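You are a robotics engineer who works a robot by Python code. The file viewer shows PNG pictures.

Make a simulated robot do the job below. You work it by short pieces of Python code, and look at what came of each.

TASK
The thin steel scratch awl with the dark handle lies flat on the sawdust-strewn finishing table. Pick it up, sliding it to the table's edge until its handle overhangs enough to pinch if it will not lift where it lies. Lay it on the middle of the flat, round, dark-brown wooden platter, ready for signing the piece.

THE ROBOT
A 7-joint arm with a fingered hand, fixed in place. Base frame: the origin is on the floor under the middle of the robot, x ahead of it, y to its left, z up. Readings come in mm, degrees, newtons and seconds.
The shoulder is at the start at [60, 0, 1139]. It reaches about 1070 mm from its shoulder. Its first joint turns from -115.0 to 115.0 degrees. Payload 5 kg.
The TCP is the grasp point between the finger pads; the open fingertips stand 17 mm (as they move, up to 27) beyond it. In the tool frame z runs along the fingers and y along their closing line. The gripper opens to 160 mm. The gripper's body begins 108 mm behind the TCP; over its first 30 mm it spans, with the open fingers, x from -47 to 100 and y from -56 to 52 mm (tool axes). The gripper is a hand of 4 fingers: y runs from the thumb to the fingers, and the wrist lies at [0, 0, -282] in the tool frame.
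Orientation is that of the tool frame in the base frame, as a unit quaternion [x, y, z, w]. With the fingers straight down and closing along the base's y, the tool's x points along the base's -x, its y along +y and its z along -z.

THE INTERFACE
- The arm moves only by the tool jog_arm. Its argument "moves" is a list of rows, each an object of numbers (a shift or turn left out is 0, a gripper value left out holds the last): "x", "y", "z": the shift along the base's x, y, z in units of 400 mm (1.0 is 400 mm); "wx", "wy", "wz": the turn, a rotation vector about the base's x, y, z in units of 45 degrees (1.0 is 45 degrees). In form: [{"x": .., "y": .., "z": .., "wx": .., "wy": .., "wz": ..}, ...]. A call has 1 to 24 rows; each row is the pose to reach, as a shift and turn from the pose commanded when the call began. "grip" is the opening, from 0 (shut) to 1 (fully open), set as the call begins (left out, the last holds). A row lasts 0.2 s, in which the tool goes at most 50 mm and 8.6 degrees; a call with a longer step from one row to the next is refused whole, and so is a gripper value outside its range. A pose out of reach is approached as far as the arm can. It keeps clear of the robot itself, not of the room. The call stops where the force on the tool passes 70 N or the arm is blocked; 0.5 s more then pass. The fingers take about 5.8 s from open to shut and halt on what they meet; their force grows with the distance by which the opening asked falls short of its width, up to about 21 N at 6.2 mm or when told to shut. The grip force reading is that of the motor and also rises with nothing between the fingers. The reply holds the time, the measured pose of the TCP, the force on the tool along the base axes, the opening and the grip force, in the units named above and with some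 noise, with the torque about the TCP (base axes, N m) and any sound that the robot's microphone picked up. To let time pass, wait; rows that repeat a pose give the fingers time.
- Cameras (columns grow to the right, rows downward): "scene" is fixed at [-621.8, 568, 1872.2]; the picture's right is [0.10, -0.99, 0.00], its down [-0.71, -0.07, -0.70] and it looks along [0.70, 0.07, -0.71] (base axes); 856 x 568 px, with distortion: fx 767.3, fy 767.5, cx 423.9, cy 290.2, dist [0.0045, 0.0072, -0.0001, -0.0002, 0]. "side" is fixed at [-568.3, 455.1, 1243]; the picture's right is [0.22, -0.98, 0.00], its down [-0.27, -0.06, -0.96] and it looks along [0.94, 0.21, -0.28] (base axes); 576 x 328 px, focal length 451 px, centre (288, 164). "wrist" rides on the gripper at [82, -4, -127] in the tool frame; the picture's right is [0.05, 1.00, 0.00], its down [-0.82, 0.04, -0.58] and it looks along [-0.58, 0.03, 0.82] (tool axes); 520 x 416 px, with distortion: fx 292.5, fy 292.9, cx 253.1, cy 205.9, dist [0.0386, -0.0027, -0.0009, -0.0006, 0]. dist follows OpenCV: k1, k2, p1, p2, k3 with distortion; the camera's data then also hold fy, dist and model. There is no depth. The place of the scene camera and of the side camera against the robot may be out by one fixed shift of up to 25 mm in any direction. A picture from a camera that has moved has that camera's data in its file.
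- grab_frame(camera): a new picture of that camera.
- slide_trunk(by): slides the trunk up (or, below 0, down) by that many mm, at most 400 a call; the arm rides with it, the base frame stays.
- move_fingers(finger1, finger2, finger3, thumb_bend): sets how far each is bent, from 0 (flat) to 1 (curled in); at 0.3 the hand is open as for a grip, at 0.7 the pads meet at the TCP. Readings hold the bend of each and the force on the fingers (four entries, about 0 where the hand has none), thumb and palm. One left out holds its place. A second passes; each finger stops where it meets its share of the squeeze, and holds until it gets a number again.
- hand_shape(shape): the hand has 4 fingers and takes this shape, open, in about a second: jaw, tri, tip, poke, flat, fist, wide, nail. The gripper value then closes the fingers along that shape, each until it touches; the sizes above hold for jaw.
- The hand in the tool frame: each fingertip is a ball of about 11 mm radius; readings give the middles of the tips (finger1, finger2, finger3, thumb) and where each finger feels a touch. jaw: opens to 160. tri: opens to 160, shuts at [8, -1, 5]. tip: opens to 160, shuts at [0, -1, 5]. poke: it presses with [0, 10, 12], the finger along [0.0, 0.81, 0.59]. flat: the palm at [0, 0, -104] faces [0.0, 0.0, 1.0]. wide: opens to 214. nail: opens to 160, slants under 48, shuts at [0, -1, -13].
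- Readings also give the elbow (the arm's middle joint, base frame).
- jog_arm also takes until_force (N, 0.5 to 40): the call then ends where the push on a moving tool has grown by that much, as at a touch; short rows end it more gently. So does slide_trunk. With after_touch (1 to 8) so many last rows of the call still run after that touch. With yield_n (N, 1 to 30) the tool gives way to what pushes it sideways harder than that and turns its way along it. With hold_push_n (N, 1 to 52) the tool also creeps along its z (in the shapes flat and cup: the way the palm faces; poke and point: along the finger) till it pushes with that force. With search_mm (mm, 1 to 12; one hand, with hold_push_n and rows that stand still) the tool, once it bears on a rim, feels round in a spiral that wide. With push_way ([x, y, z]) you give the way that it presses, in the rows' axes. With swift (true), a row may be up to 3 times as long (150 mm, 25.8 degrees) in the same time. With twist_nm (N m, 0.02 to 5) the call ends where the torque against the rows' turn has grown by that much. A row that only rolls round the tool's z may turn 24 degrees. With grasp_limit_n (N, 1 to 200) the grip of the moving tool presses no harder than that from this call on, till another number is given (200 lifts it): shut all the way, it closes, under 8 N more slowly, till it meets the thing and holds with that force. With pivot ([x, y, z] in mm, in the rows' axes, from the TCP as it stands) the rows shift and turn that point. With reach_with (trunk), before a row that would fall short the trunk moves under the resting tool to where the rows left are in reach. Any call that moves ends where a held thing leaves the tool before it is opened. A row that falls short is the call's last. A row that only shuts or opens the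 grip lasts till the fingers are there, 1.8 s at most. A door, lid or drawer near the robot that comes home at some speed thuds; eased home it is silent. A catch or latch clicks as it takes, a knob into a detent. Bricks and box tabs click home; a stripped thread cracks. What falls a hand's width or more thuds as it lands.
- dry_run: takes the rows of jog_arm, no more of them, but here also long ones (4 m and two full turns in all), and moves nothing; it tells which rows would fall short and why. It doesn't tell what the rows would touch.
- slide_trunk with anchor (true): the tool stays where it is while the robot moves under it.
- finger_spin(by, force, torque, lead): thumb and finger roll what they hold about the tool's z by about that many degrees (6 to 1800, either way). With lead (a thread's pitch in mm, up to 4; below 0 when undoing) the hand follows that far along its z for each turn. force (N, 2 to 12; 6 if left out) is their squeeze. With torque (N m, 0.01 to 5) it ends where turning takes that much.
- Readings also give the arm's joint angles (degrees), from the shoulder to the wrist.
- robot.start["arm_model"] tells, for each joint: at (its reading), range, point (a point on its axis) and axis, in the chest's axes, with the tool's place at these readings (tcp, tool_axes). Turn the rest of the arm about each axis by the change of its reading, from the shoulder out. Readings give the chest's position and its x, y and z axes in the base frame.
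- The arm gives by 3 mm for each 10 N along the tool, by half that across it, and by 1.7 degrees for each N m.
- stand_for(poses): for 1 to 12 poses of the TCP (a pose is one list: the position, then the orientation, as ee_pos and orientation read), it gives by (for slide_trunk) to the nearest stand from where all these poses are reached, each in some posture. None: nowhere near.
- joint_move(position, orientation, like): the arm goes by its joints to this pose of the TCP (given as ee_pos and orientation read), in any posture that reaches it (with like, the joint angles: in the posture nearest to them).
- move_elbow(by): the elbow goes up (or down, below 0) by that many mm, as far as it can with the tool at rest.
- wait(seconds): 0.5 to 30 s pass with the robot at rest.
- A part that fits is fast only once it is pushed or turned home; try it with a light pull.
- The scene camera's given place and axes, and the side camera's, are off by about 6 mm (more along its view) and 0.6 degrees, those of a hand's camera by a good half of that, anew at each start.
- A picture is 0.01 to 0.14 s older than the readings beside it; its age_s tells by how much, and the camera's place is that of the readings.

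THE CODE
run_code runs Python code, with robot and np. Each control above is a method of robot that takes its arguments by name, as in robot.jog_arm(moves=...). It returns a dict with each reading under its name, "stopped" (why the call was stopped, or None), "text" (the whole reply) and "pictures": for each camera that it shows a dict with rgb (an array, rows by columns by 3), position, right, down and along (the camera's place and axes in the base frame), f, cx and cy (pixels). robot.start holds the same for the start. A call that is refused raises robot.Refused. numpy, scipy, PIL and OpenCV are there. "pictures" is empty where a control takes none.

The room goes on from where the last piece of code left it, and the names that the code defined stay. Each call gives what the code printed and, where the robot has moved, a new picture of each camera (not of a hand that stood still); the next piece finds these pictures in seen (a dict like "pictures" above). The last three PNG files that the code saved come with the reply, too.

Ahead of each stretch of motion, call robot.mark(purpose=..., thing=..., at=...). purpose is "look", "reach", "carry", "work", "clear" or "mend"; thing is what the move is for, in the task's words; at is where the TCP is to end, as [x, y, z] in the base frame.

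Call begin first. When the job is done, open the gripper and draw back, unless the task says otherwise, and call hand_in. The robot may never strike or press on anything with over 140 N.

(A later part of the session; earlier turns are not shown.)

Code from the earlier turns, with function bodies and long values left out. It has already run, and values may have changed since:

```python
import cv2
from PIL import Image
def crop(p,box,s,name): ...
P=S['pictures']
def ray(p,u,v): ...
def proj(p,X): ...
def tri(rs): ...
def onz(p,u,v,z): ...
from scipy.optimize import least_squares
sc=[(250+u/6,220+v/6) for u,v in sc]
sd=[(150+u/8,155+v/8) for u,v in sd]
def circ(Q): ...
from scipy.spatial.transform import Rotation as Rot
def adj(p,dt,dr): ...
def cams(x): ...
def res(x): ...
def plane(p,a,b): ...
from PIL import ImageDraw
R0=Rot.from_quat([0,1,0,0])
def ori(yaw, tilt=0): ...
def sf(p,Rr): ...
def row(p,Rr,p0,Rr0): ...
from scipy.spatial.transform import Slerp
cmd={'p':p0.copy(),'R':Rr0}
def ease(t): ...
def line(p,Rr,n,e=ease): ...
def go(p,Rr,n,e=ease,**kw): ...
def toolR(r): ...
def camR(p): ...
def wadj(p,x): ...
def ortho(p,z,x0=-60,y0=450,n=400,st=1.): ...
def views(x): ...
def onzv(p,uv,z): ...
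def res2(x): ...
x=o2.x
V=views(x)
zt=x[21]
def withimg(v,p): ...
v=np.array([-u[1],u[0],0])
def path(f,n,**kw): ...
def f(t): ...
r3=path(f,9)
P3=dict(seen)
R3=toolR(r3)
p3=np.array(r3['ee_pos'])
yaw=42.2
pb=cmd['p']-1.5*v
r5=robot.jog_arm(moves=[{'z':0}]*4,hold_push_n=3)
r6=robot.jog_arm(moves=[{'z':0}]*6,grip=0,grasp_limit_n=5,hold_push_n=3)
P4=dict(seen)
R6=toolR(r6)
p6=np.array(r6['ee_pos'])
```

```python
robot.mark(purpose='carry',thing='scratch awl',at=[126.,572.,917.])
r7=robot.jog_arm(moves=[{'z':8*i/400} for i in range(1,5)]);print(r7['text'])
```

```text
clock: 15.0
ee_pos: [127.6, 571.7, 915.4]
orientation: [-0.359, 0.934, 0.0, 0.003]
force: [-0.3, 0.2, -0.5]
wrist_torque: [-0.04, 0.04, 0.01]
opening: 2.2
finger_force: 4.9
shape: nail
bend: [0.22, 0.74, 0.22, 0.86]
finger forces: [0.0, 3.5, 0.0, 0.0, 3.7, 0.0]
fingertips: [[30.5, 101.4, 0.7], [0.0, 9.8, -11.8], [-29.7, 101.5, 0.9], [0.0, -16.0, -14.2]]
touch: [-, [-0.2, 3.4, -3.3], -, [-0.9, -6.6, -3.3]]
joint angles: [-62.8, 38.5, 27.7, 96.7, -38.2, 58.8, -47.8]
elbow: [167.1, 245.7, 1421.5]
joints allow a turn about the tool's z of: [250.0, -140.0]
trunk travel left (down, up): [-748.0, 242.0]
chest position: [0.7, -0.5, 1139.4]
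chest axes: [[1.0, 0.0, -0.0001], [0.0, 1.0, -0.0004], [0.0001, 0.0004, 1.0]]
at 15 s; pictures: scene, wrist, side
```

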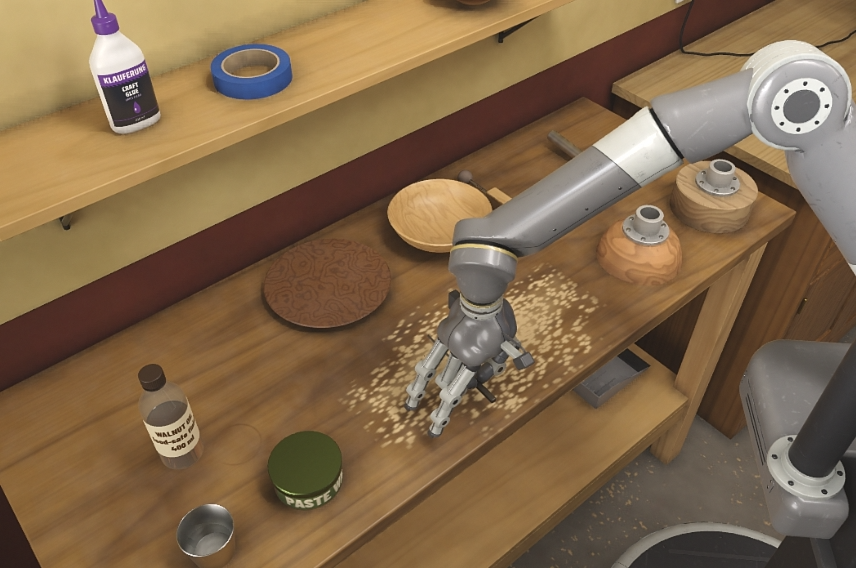

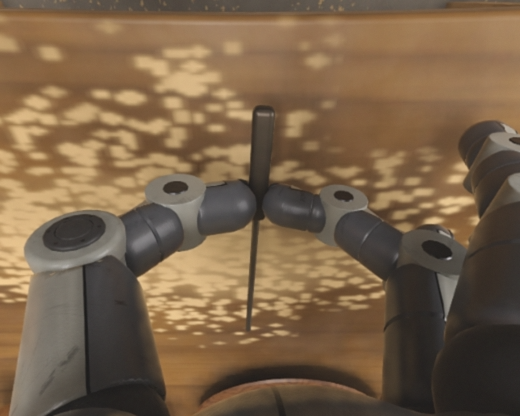

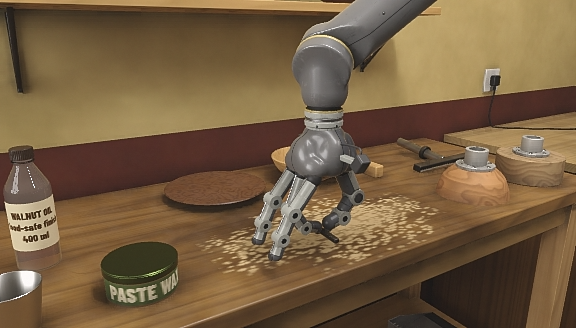

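```python
o3=least_squares(lambda x:np.r_[res2(x),[(x[21]-879)/.5]*4],x,loss='soft_l1');x=o3.x;print(o3.cost,x)
V=views(x);zt=x[21]
for z in (895,900,905):
    print(z,circ([onz(V['scene'],a,b,z) for a,b in sc]),circ([onz(V['side'],a,b,z) for a,b in sd]))
n,o1=plane(V['side'],(0,22/3),(1322/3,44/3))
for uv in [(0,241),(280,123),(570,2)]:
    oo,d=ray(V['scene'],*uv);X=oo+d*((o1-oo)@n)/(d@n);print('shelf',X,(X[0]+X[1])*.7071)
V['w4']=wadj(P4['wrist'],x)
for nm,a,b in [('thumb joint',(175,188),(343.5,234.8)),('end',(190+296/4,90+97/4),(270+64.8,205+50.8))]:
    X,e_=tri([ray(V['w4'],*a),ray(V['side'],*b)]);print(nm,(X-p6)@R6,e_)
print('bowl',onz(V['scene'],440,212,935),onz(V['scene'],388,212,935))
def ori3(yaw,pitch,roll): return Rot.from_euler('ZYX',[yaw,-pitch,roll],degrees=True)*R0
cmd['p']=np.array(r7['ee_pos']);cmd['R']=Rot.from_quat(r7['orientation'])
PC=np.array([350,847,900.])
body={'end':[42,-1.6,2.5],'grip':[0,-1.6,2.5],'tip':[-125,0,0],'f1':[30.5,101.4,.7],'f3':[-30,101.4,.7],'wrist':[0,0,-282]}
for ypr in [(35,13,14),(35,14,15),(30,12,17)]:
    Rp=ori3(*ypr);M=Rp.as_matrix()
    tp=PC-M@[-37,-1.2,0];tp[2]=PC[2]-(M@body['end'])[2]
    print(ypr,tp,{k:tp+M@b for k,b in body.items()},np.linalg.norm(tp+M@body['wrist']-[60,0,1139]))
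    print(robot.dry_run(moves=[row(tp+[0,0,25],Rp,cmd['p'],cmd['R']),row(tp,Rp,cmd['p'],cmd['R'])])['text'][:100])
```

```text
49.78114780503489 [  7.5  12.4  -2.2  -1.6  -2.9   4.3   0.3  -0.   -0.6   2.6   5.6  -5.
   0.    0.    0.2   3.   -5.1  -0.9  -0.2   0.   -0.1 879.1  -0.2  -0.1
  -0.5  -0.    0.    0.1]
895 (array([355.3, 849.6]), np.float64(115.4), np.float64(1.44)) (array([360.6, 853. ]), np.float64(116.9), np.float64(2.1))
900 (array([350.3, 848.2]), np.float64(114.8), np.float64(1.43)) (array([347.1, 847.5]), np.float64(115.1), np.float64(2.07))
905 (array([345.4, 846.9]), np.float64(114.2), np.float64(1.43)) (array([333.6, 841.9]), np.float64(113.4), np.float64(2.03))
shelf [  12.8 1142.5 1272.3] 816.9352678879712
shelf [ 283.1  868.1 1275. ] 814.0112650349218
shelf [ 688.3  450.4 1278.9] 805.1384610791531
thumb joint [ 11.8 -39.9 -20.8] [0.2, 0.2]
end [39.7 -3.3 -3.2] [0.1, 0.1]
bowl [519.6 658.9 935. ] [510.9 758.  935. ]
(35, 13, 14) [319.7 827.2 912.2] {'end': array([287.3, 803.4, 900. ]), 'grip': array([320.8, 826.8, 909.4]), 'tip': array([419.5, 897.1, 940.3]), 'f1': array([234.5, 887.8, 928.6]), 'f3': array([282.8, 921.7, 942.2]), 'wrist': array([ 308.5,  736. , 1178.8])} 777.8708544749933
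every row is in reach
fingertips at the last pose, as now bent (base frame): [[234.0, 887.0, 929.0],
(35, 14, 15) [319.9 827.3 912.9] {'end': array([287.6, 803.6, 900. ]), 'grip': array([320.9, 827. , 910.2]), 'tip': array([419.2, 896.9, 943.1]), 'f1': array([234.3, 887.2, 930.3]), 'f3': array([282.4, 920.8, 945. ]), 'wrist': array([ 307.7,  729.7, 1177.2])} 771.5859328037458
every row is in reach
fingertips at the last pose, as now bent (base frame): [[234.0, 887.0, 930.0],
(30, 12, 17) [318.  829.9 911.5] {'end': array([283.4, 808.9, 900. ]), 'grip': array([318.9, 829.5, 908.7]), 'tip': array([423.9, 891. , 937.5]), 'f1': array([238.4, 896.1, 933.5]), 'f3': array([289.6, 925.7, 946.1]), 'wrist': array([ 310.7,  730.4, 1175.3])} 773.0992124973205
every row is in reach
fingertips at the last pose, as now bent (base frame): [[238.0, 896.0, 934.0],
at 15 s; pictures: scene, wrist, side
```

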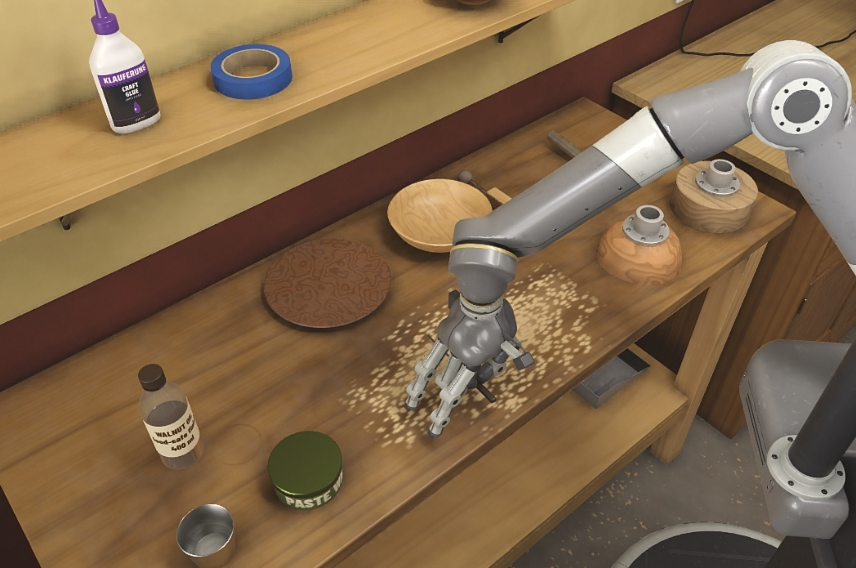

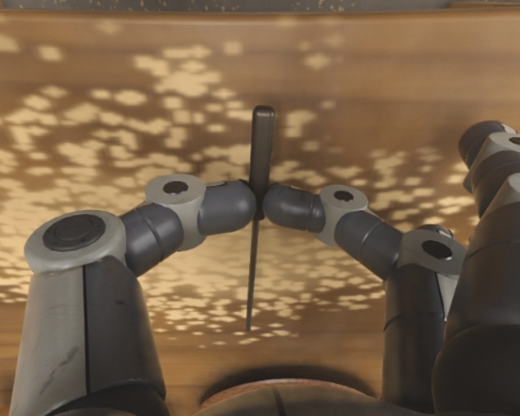

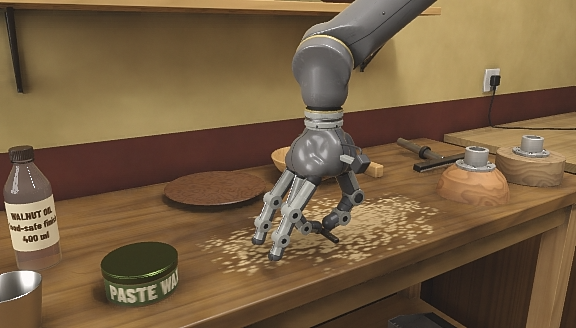

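```python
PC=np.array([350.5,848.3,899.5])
Rp=ori3(36,14.5,15);M=Rp.as_matrix()
tp=PC-M@[-33,-1.5,0];tp[2]=PC[2]-(M@[42,-5,3.5])[2]
pa=cmd['p'].copy();pb=tp+[0,0,20];sl=Slerp([0,1],Rot.concatenate([cmd['R'],Rp]))
def f(t):
    a=ease(t)
    p=pa+(pb-pa)*a
    p[2]=pa[2]+(945-pa[2])*np.sin(min(1,t/.45)*np.pi/2)+(pb[2]-945)*ease(max(0,(t-.55)/.45))
    return p,sl(min(1,ease(min(1,t/.8))))
for t in np.linspace(0,1,11):
    p,Rr=f(t);w=p+Rr.apply([0,0,-282])
    print(round(t,1),p,'shelf gap',round(np.hypot(812-(w[0]+w[1])*.7071,1274-w[2])-55),'reach',round(np.linalg.norm(w-[60,0,1139])),'low',round(min((p+Rr.apply(body['end']))[2],(p+Rr.apply(body['f1']))[2]-11)))
robot.mark(purpose='carry',thing='scratch awl',at=[float(q) for q in tp])
r8=path(f,17)
```

```text
0.0 [127.6 571.7 915.4] shelf gap 273 reach 578 low 903
0.1 [133.1 579.  925.5] shelf gap 265 reach 582 low 914
0.2 [148.  598.6 934.4] shelf gap 248 reach 593 low 925
0.3 [170.  627.6 941. ] shelf gap 224 reach 610 low 935
0.4 [196.6 662.8 944.6] shelf gap 195 reach 631 low 936
0.5 [225.7 701.2 945. ] shelf gap 163 reach 656 low 935
0.6 [254.7 739.5 944.6] shelf gap 131 reach 685 low 933
0.7 [281.4 774.7 942.3] shelf gap 101 reach 715 low 929
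0.8 [303.3 803.7 938.9] shelf gap 74 reach 744 low 926
0.9 [318.2 823.4 935.9] shelf gap 57 reach 767 low 923
1.0 [323.7 830.6 934.5] shelf gap 51 reach 776 low 921
clock: 18.8
ee_pos: [322.0, 830.6, 933.9]
orientation: [-0.321, 0.93, 0.16, 0.075]
force: [0.5, 0.0, 0.4]
wrist_torque: [0.01, -0.03, 0.03]
opening: 2.2
finger_force: 5.3
shape: nail
bend: [0.22, 0.74, 0.22, 0.86]
finger forces: [0.0, 3.4, 0.1, 0.0, 3.5, 0.1]
fingertips: [[30.5, 101.4, 0.7], [0.0, 9.8, -11.8], [-29.8, 101.0, 2.2], [0.0, -16.0, -14.2]]
touch: [-, [0.1, 2.6, -3.3], -, [0.4, -7.1, -2.9]]
joint angles: [-65.3, 73.4, 25.1, 26.7, -41.5, 73.0, -72.9]
elbow: [203.0, 350.0, 1217.6]
joints allow a turn about the tool's z of: [250.0, -100.0]
trunk travel left (down, up): [-748.0, 242.0]
chest position: [0.7, -0.6, 1139.5]
chest axes: [[1.0, 0.0, -0.0001], [0.0, 1.0, -0.0004], [0.0001, 0.0004, 1.0]]
at 19 s; pictures: scene, wrist, side
```

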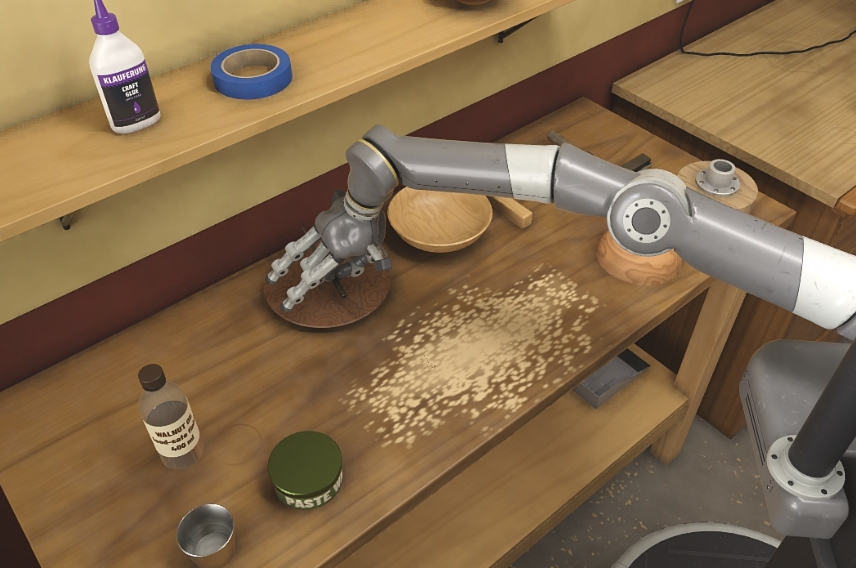

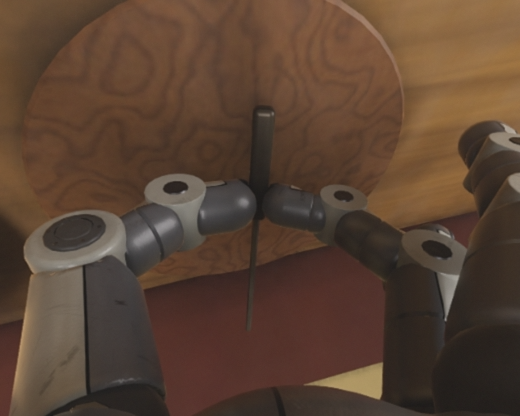

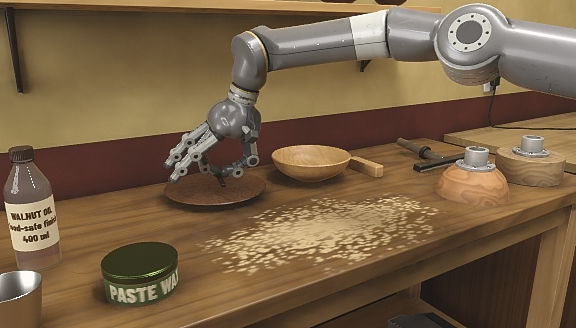

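```python
P5=dict(seen);V['w5']=wadj(P5['wrist'],x)
th=np.linspace(0,2*np.pi,90)
uv=proj(V['w5'],PC+115*np.c_[np.cos(th),np.sin(th),0*th])
im=Image.fromarray(P5['wrist']['rgb']).resize((1040,832),Image.BICUBIC);d=ImageDraw.Draw(im)
for a,b in list(uv)+[proj(V['w5'],PC)[0]]: d.ellipse([2*a-2,2*b-2,2*a+2,2*b+2],fill='cyan')
im.save('a.png')
A=[ortho(V[k],PC[2],PC[0]-125,PC[1]-125,500,.5) for k in('w5','scene')]
Image.fromarray(np.hstack(A)).save('b.png')
# height of platter surface by patch correlation
for dx,dy in [(-60,-30),(-30,-70),(10,-60),(-20,-35),(-70,10),(40,-75)]:
    best=[]
    uv0=proj(V['w5'],PC+[dx,dy,0])[0]
    for z in np.arange(880,915,1.):
        X=onz(V['w5'],*uv0,z)
        a,b=[cv2.cvtColor(ortho(V[k],z,X[0]-18,X[1]-18,36,1.),cv2.COLOR_RGB2GRAY).astype(np.float32) for k in('w5','scene')]
        a=a-cv2.GaussianBlur(a,(0,0),5);b=b-cv2.GaussianBlur(b,(0,0),5)
        best.append((round(float(np.corrcoef(a.ravel(),b.ravel())[0,1]),2),float(z)))
    print(dx,dy,max(best))
```

```text
-60 -30 (0.28, 899.0)
-30 -70 (0.84, 899.0)
10 -60 (0.22, 901.0)
-20 -35 (0.77, 899.0)
-70 10 (0.75, 899.0)
40 -75 (0.75, 894.0)
at 19 s; pictures: a.png, b.png
```

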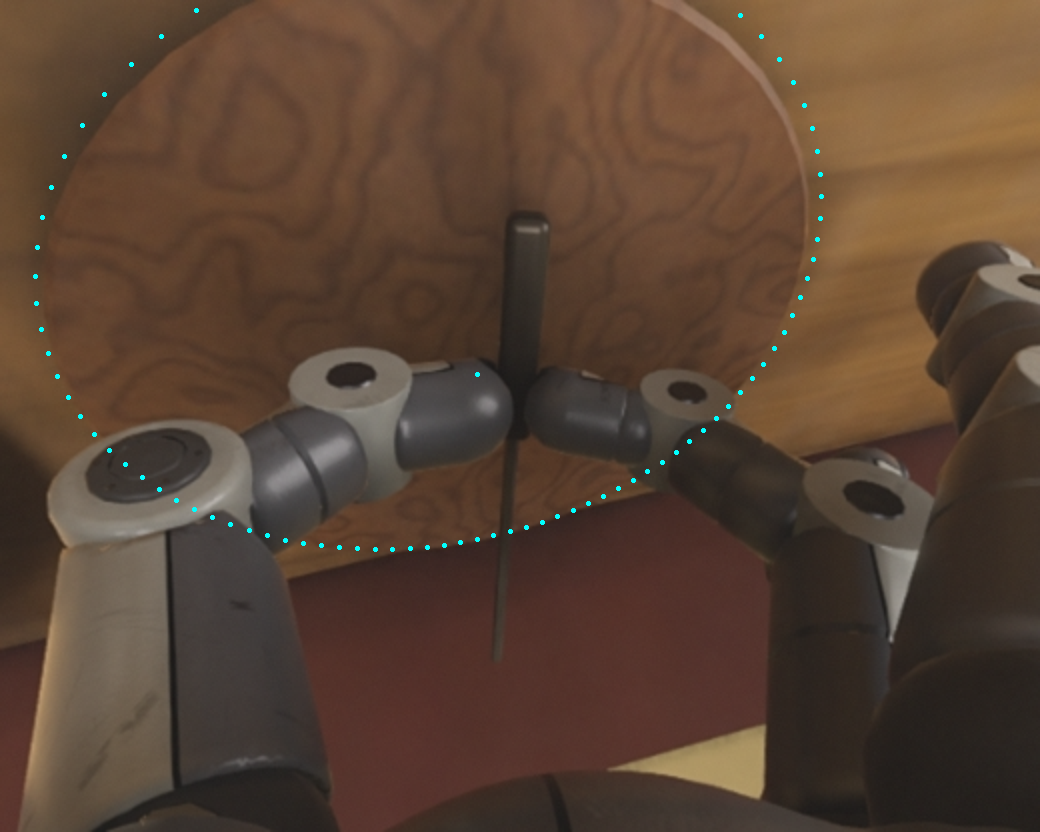

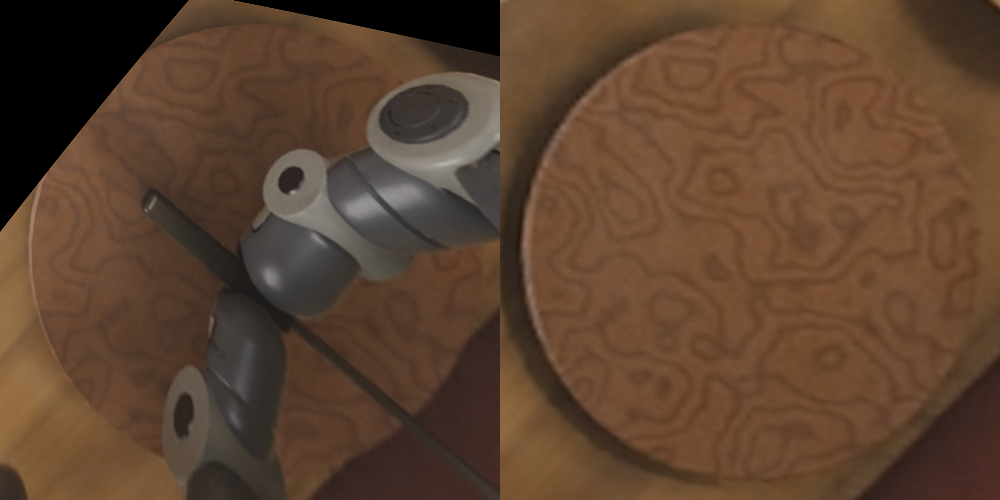

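```python
pb=np.array([tp[0]+1.5,tp[1],907.])
robot.mark(purpose='carry',thing='scratch awl',at=[float(q) for q in pb])
r9=go(pb,Rp,9,e=lambda t:1-(1-t)**1.5,until_force=1.5)
g={c:robot.grab_frame(camera=c)['pictures'][c] for c in ('side',)}
crop(g['side'],(160,140,280,215),9,'a.png')
```

```text
clock: 20.8
ee_pos: [324.7, 831.4, 908.6]
orientation: [-0.32, 0.931, 0.16, 0.074]
force: [-0.4, -0.1, -0.2]
wrist_torque: [-0.02, 0.03, 0.02]
opening: 1.7
finger_force: 4.8
shape: nail
bend: [0.22, 0.74, 0.22, 0.86]
finger forces: [0.0, 3.6, 0.1, 0.0, 3.6, 0.1]
fingertips: [[30.5, 101.4, 0.7], [0.0, 9.8, -11.8], [-29.8, 101.0, 2.2], [0.0, -16.0, -14.2]]
touch: [-, [0.0, 3.6, -2.1], -, [-1.4, -6.6, -1.8]]
joint angles: [-64.9, 74.8, 25.2, 27.8, -41.0, 70.0, -71.8]
elbow: [207.7, 352.6, 1205.2]
joints allow a turn about the tool's z of: [250.0, -100.0]
trunk travel left (down, up): [-748.0, 242.0]
chest position: [0.7, -0.6, 1139.5]
chest axes: [[1.0, 0.0, -0.0001], [0.0, 1.0, -0.0004], [0.0001, 0.0004, 1.0]]
at 21 s; pictures: scene, wrist, side, a.png
```

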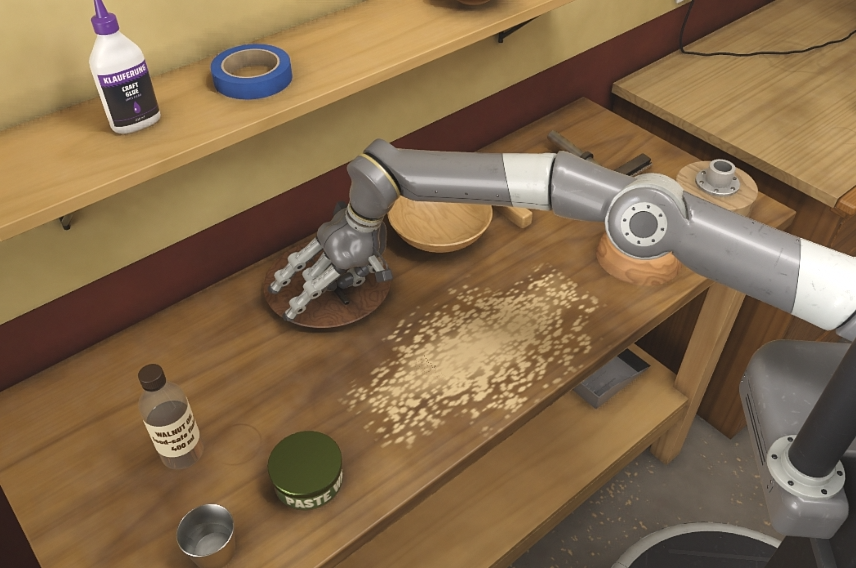

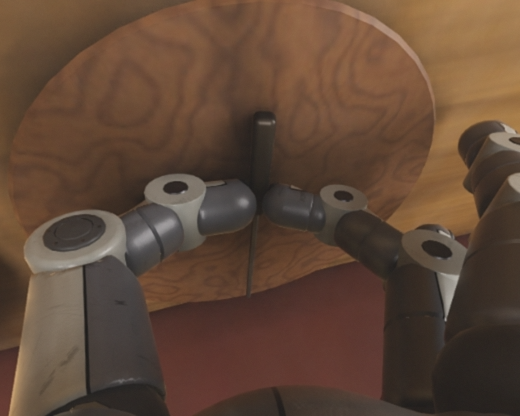

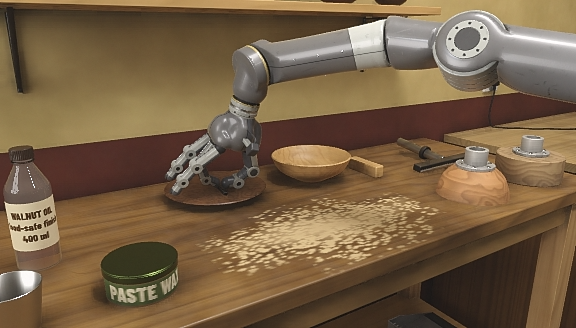

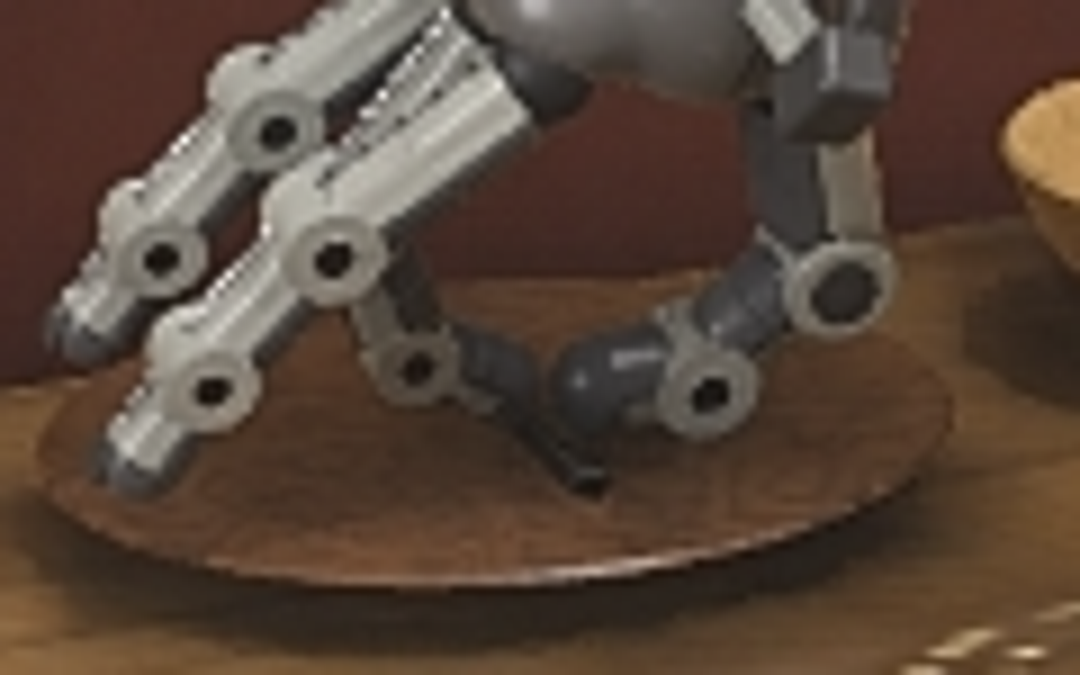

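```python
P6=dict(seen);V['w6']=wadj(P6['wrist'],x)
def onsph(p,uv,c,rad):
    o_,d=ray(p,*uv);b=(c-o_)@d;q=np.sqrt(max(0,rad**2-((c-o_)@(c-o_)-b*b)));return o_+d*(b+q),o_+d*(b-q)
for k,r_,tuv,euv in [('w5',r8,(248.5,331),(264,114)),('w6',r9,(249.3,297),(265.5,121))]:
    c=np.array(r_['ee_pos'])+toolR(r_)@[0,-1.6,0]
    print(k,c,'tip',onsph(V[k],tuv,c,127)[0],'end top',onsph(V[k],euv,c,40)[1])
```

```text
w5 [323.  829.4 933.5] tip [422.6 902.1 963.9] end top [292.2 804.2 929.4]
w6 [325.7 830.2 908.2] tip [424.5 910.  910.6] end top [295.8 803.6 908.1]
at 21 s; pictures: none, as the robot has not moved
```

```python
pa=cmd['p'].copy();pb=np.array([235.,625.,1015.])
robot.mark(purpose='clear',thing='scratch awl',at=[float(q) for q in pb])
r10=robot.jog_arm(moves=[{'z':0}],grip=22/160);print(r10['text'])
if r10['opening']>15 and not r10['stopped']:
    B=np.array([pa,pa+[0,-5,60],pa+[-25,-70,85],pb])
    def f(t):
        s=ease(t);w=np.array([(1-s)**3,3*s*(1-s)**2,3*s*s*(1-s),s**3]);return w@B,Rp
    for t in np.linspace(0,1,11):
        p,Rr=f(t);w=p+Rr.apply([0,0,-282]);print(p,round(np.hypot(812-(w[0]+w[1])*.7071,1274-w[2])-55),round(np.linalg.norm(w-[60,0,1139])))
    r11=path(f,14)
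```

```text
clock: 22.3
ee_pos: [324.6, 831.5, 908.8]
orientation: [-0.32, 0.931, 0.16, 0.075]
force: [0.5, 0.8, -0.6]
mean force: [0.26, -0.21, -0.02]
wrist_torque: [0.02, 0.01, -0.01]
opening: 21.5
finger_force: 0.0
shape: nail
bend: [0.02, 0.7, 0.01, 0.55]
finger forces: [0.0, 0.1, 0.1, 0.0, 0.0, 0.0]
fingertips: [[29.3, 124.6, -14.4], [0.2, 21.0, -12.1], [-29.9, 125.3, -15.1], [0.1, -24.4, -14.2]]
joint angles: [-64.9, 74.8, 25.2, 27.9, -41.0, 69.9, -71.7]
elbow: [207.7, 352.6, 1205.2]
joints allow a turn about the tool's z of: [250.0, -100.0]
trunk travel left (down, up): [-748.0, 242.0]
chest position: [0.6, -0.6, 1139.5]
chest axes: [[1.0, 0.0, 0.0], [0.0, 1.0, -0.0004], [0.0, 0.0004, 1.0]]
[325.2 830.6 907. ] 72 775
[325.2 830.1 912. ] 68 774
[324.4 827.1 924.6] 60 772
[321.6 818.9 941.3] 54 765
[315.3 802.6 958.8] 58 749
[304.6 776.8 974.9] 76 723
[289.6 742.4 988.5] 107 688
[271.8 703.1 999.5] 147 648
[ 254.1  665.  1007.7] 186 609
[ 240.4  636.2 1013.1] 216 579
[ 235.  625. 1015.] 228 568
clock: 25.4
ee_pos: [233.0, 625.4, 1015.8]
orientation: [-0.32, 0.93, 0.162, 0.077]
force: [0.7, -1.2, 0.7]
wrist_torque: [0.02, -0.03, 0.01]
opening: 21.8
finger_force: 0.0
shape: nail
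bend: [0.02, 0.7, 0.01, 0.55]
finger forces: [0.0, 0.1, 0.0, 0.0, 0.1, 0.0]
fingertips: [[30.1, 123.3, -13.4], [0.2, 21.0, -12.1], [-30.2, 124.5, -12.9], [0.1, -24.4, -14.2]]
joint angles: [-48.2, 29.2, 31.9, 98.8, -30.4, 42.4, -51.3]
elbow: [191.9, 173.2, 1461.7]
joints allow a turn about the tool's z of: [270.0, -140.0]
trunk travel left (down, up): [-748.0, 242.0]
chest position: [0.5, -1.0, 1139.5]
chest axes: [[1.0, 0.0, 0.0001], [0.0, 1.0, 0.0], [-0.0001, 0.0, 1.0]]
at 25 s; pictures: scene, wrist, side
```

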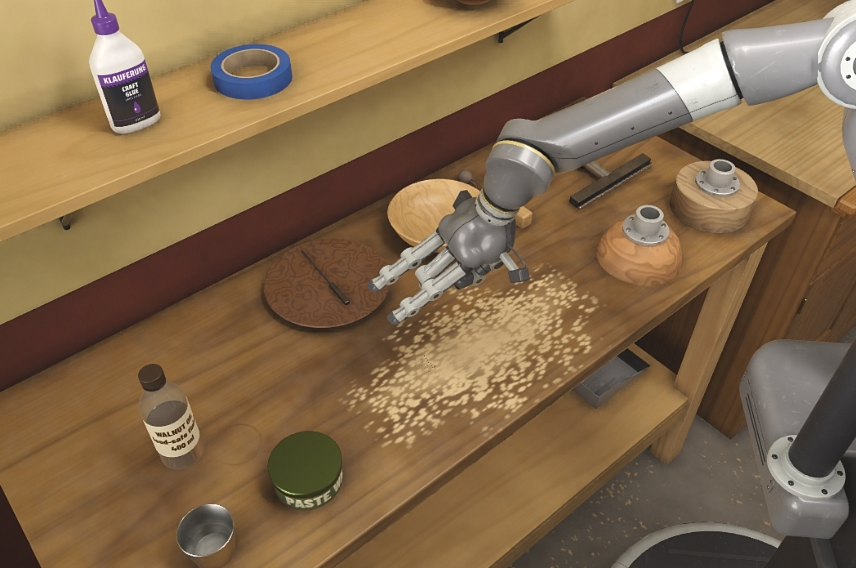

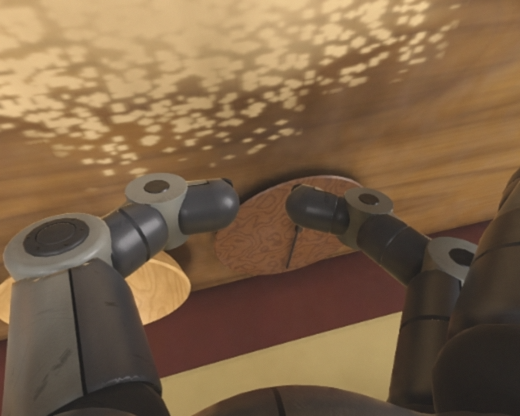

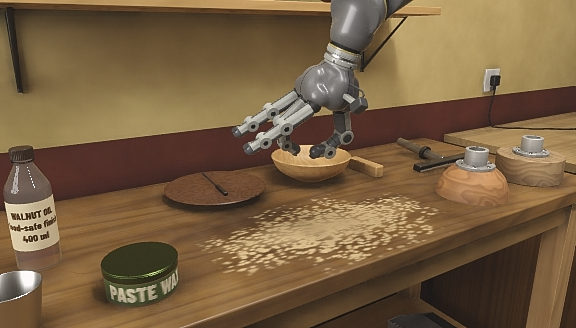

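```python
P7=dict(seen)
Image.fromarray(ortho(withimg(V['scene'],P7['scene']),902,PC[0]-125,PC[1]-125,750,1/3)).save('a.png')
dd=np.abs(P7['scene']['rgb'].astype(int)-P['scene']['rgb'].astype(int)).max(2)
Image.fromarray(np.clip(dd*4,0,255).astype(np.uint8)).save('b.png')
a=onz(V['scene'],348,303,903);b=onz(V['scene'],303,250,903);print(a,b,(a+b)/2-PC)
a=onz(V['side'],227,194.5,903);b=onz(V['side'],202.5,173.5,903);print(a,b,(a+b)/2-PC)
```

```text
[295.8 802.5 903. ] [424.5 909.2 903. ] [9.7 7.5 3.5]
[293.7 800.3 903. ] [420.9 910.5 903. ] [6.8 7.1 3.5]
at 25 s; pictures: a.png, b.png
```

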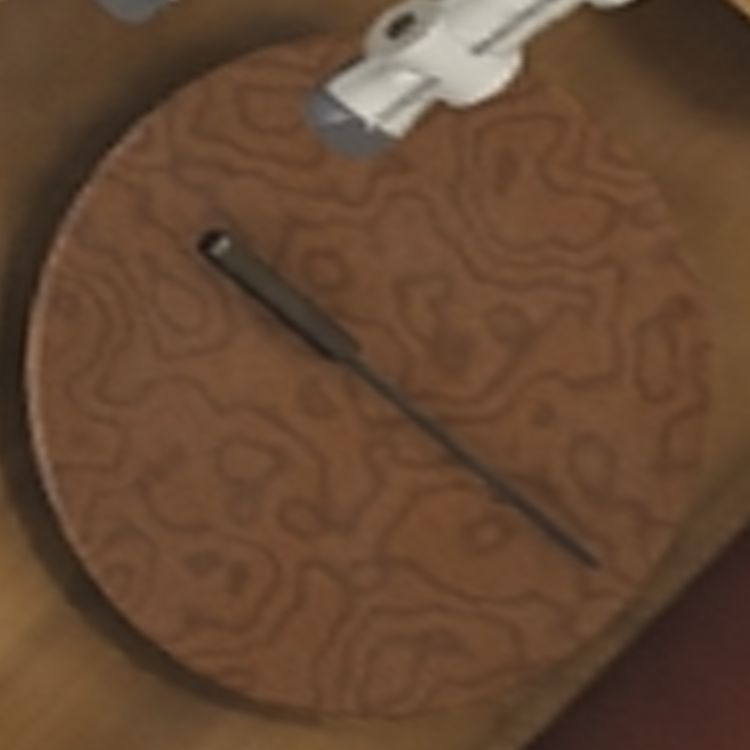

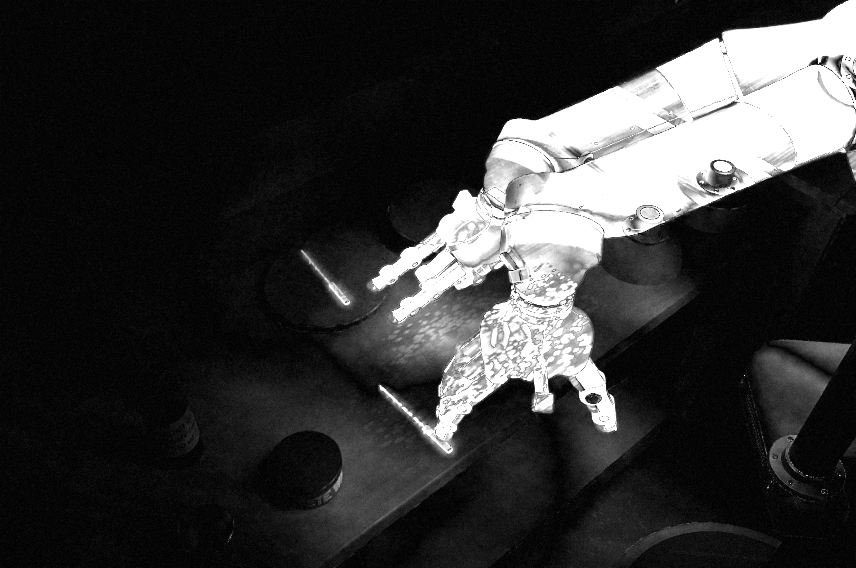

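Request:
hand_in()

```text
Handed in.
```

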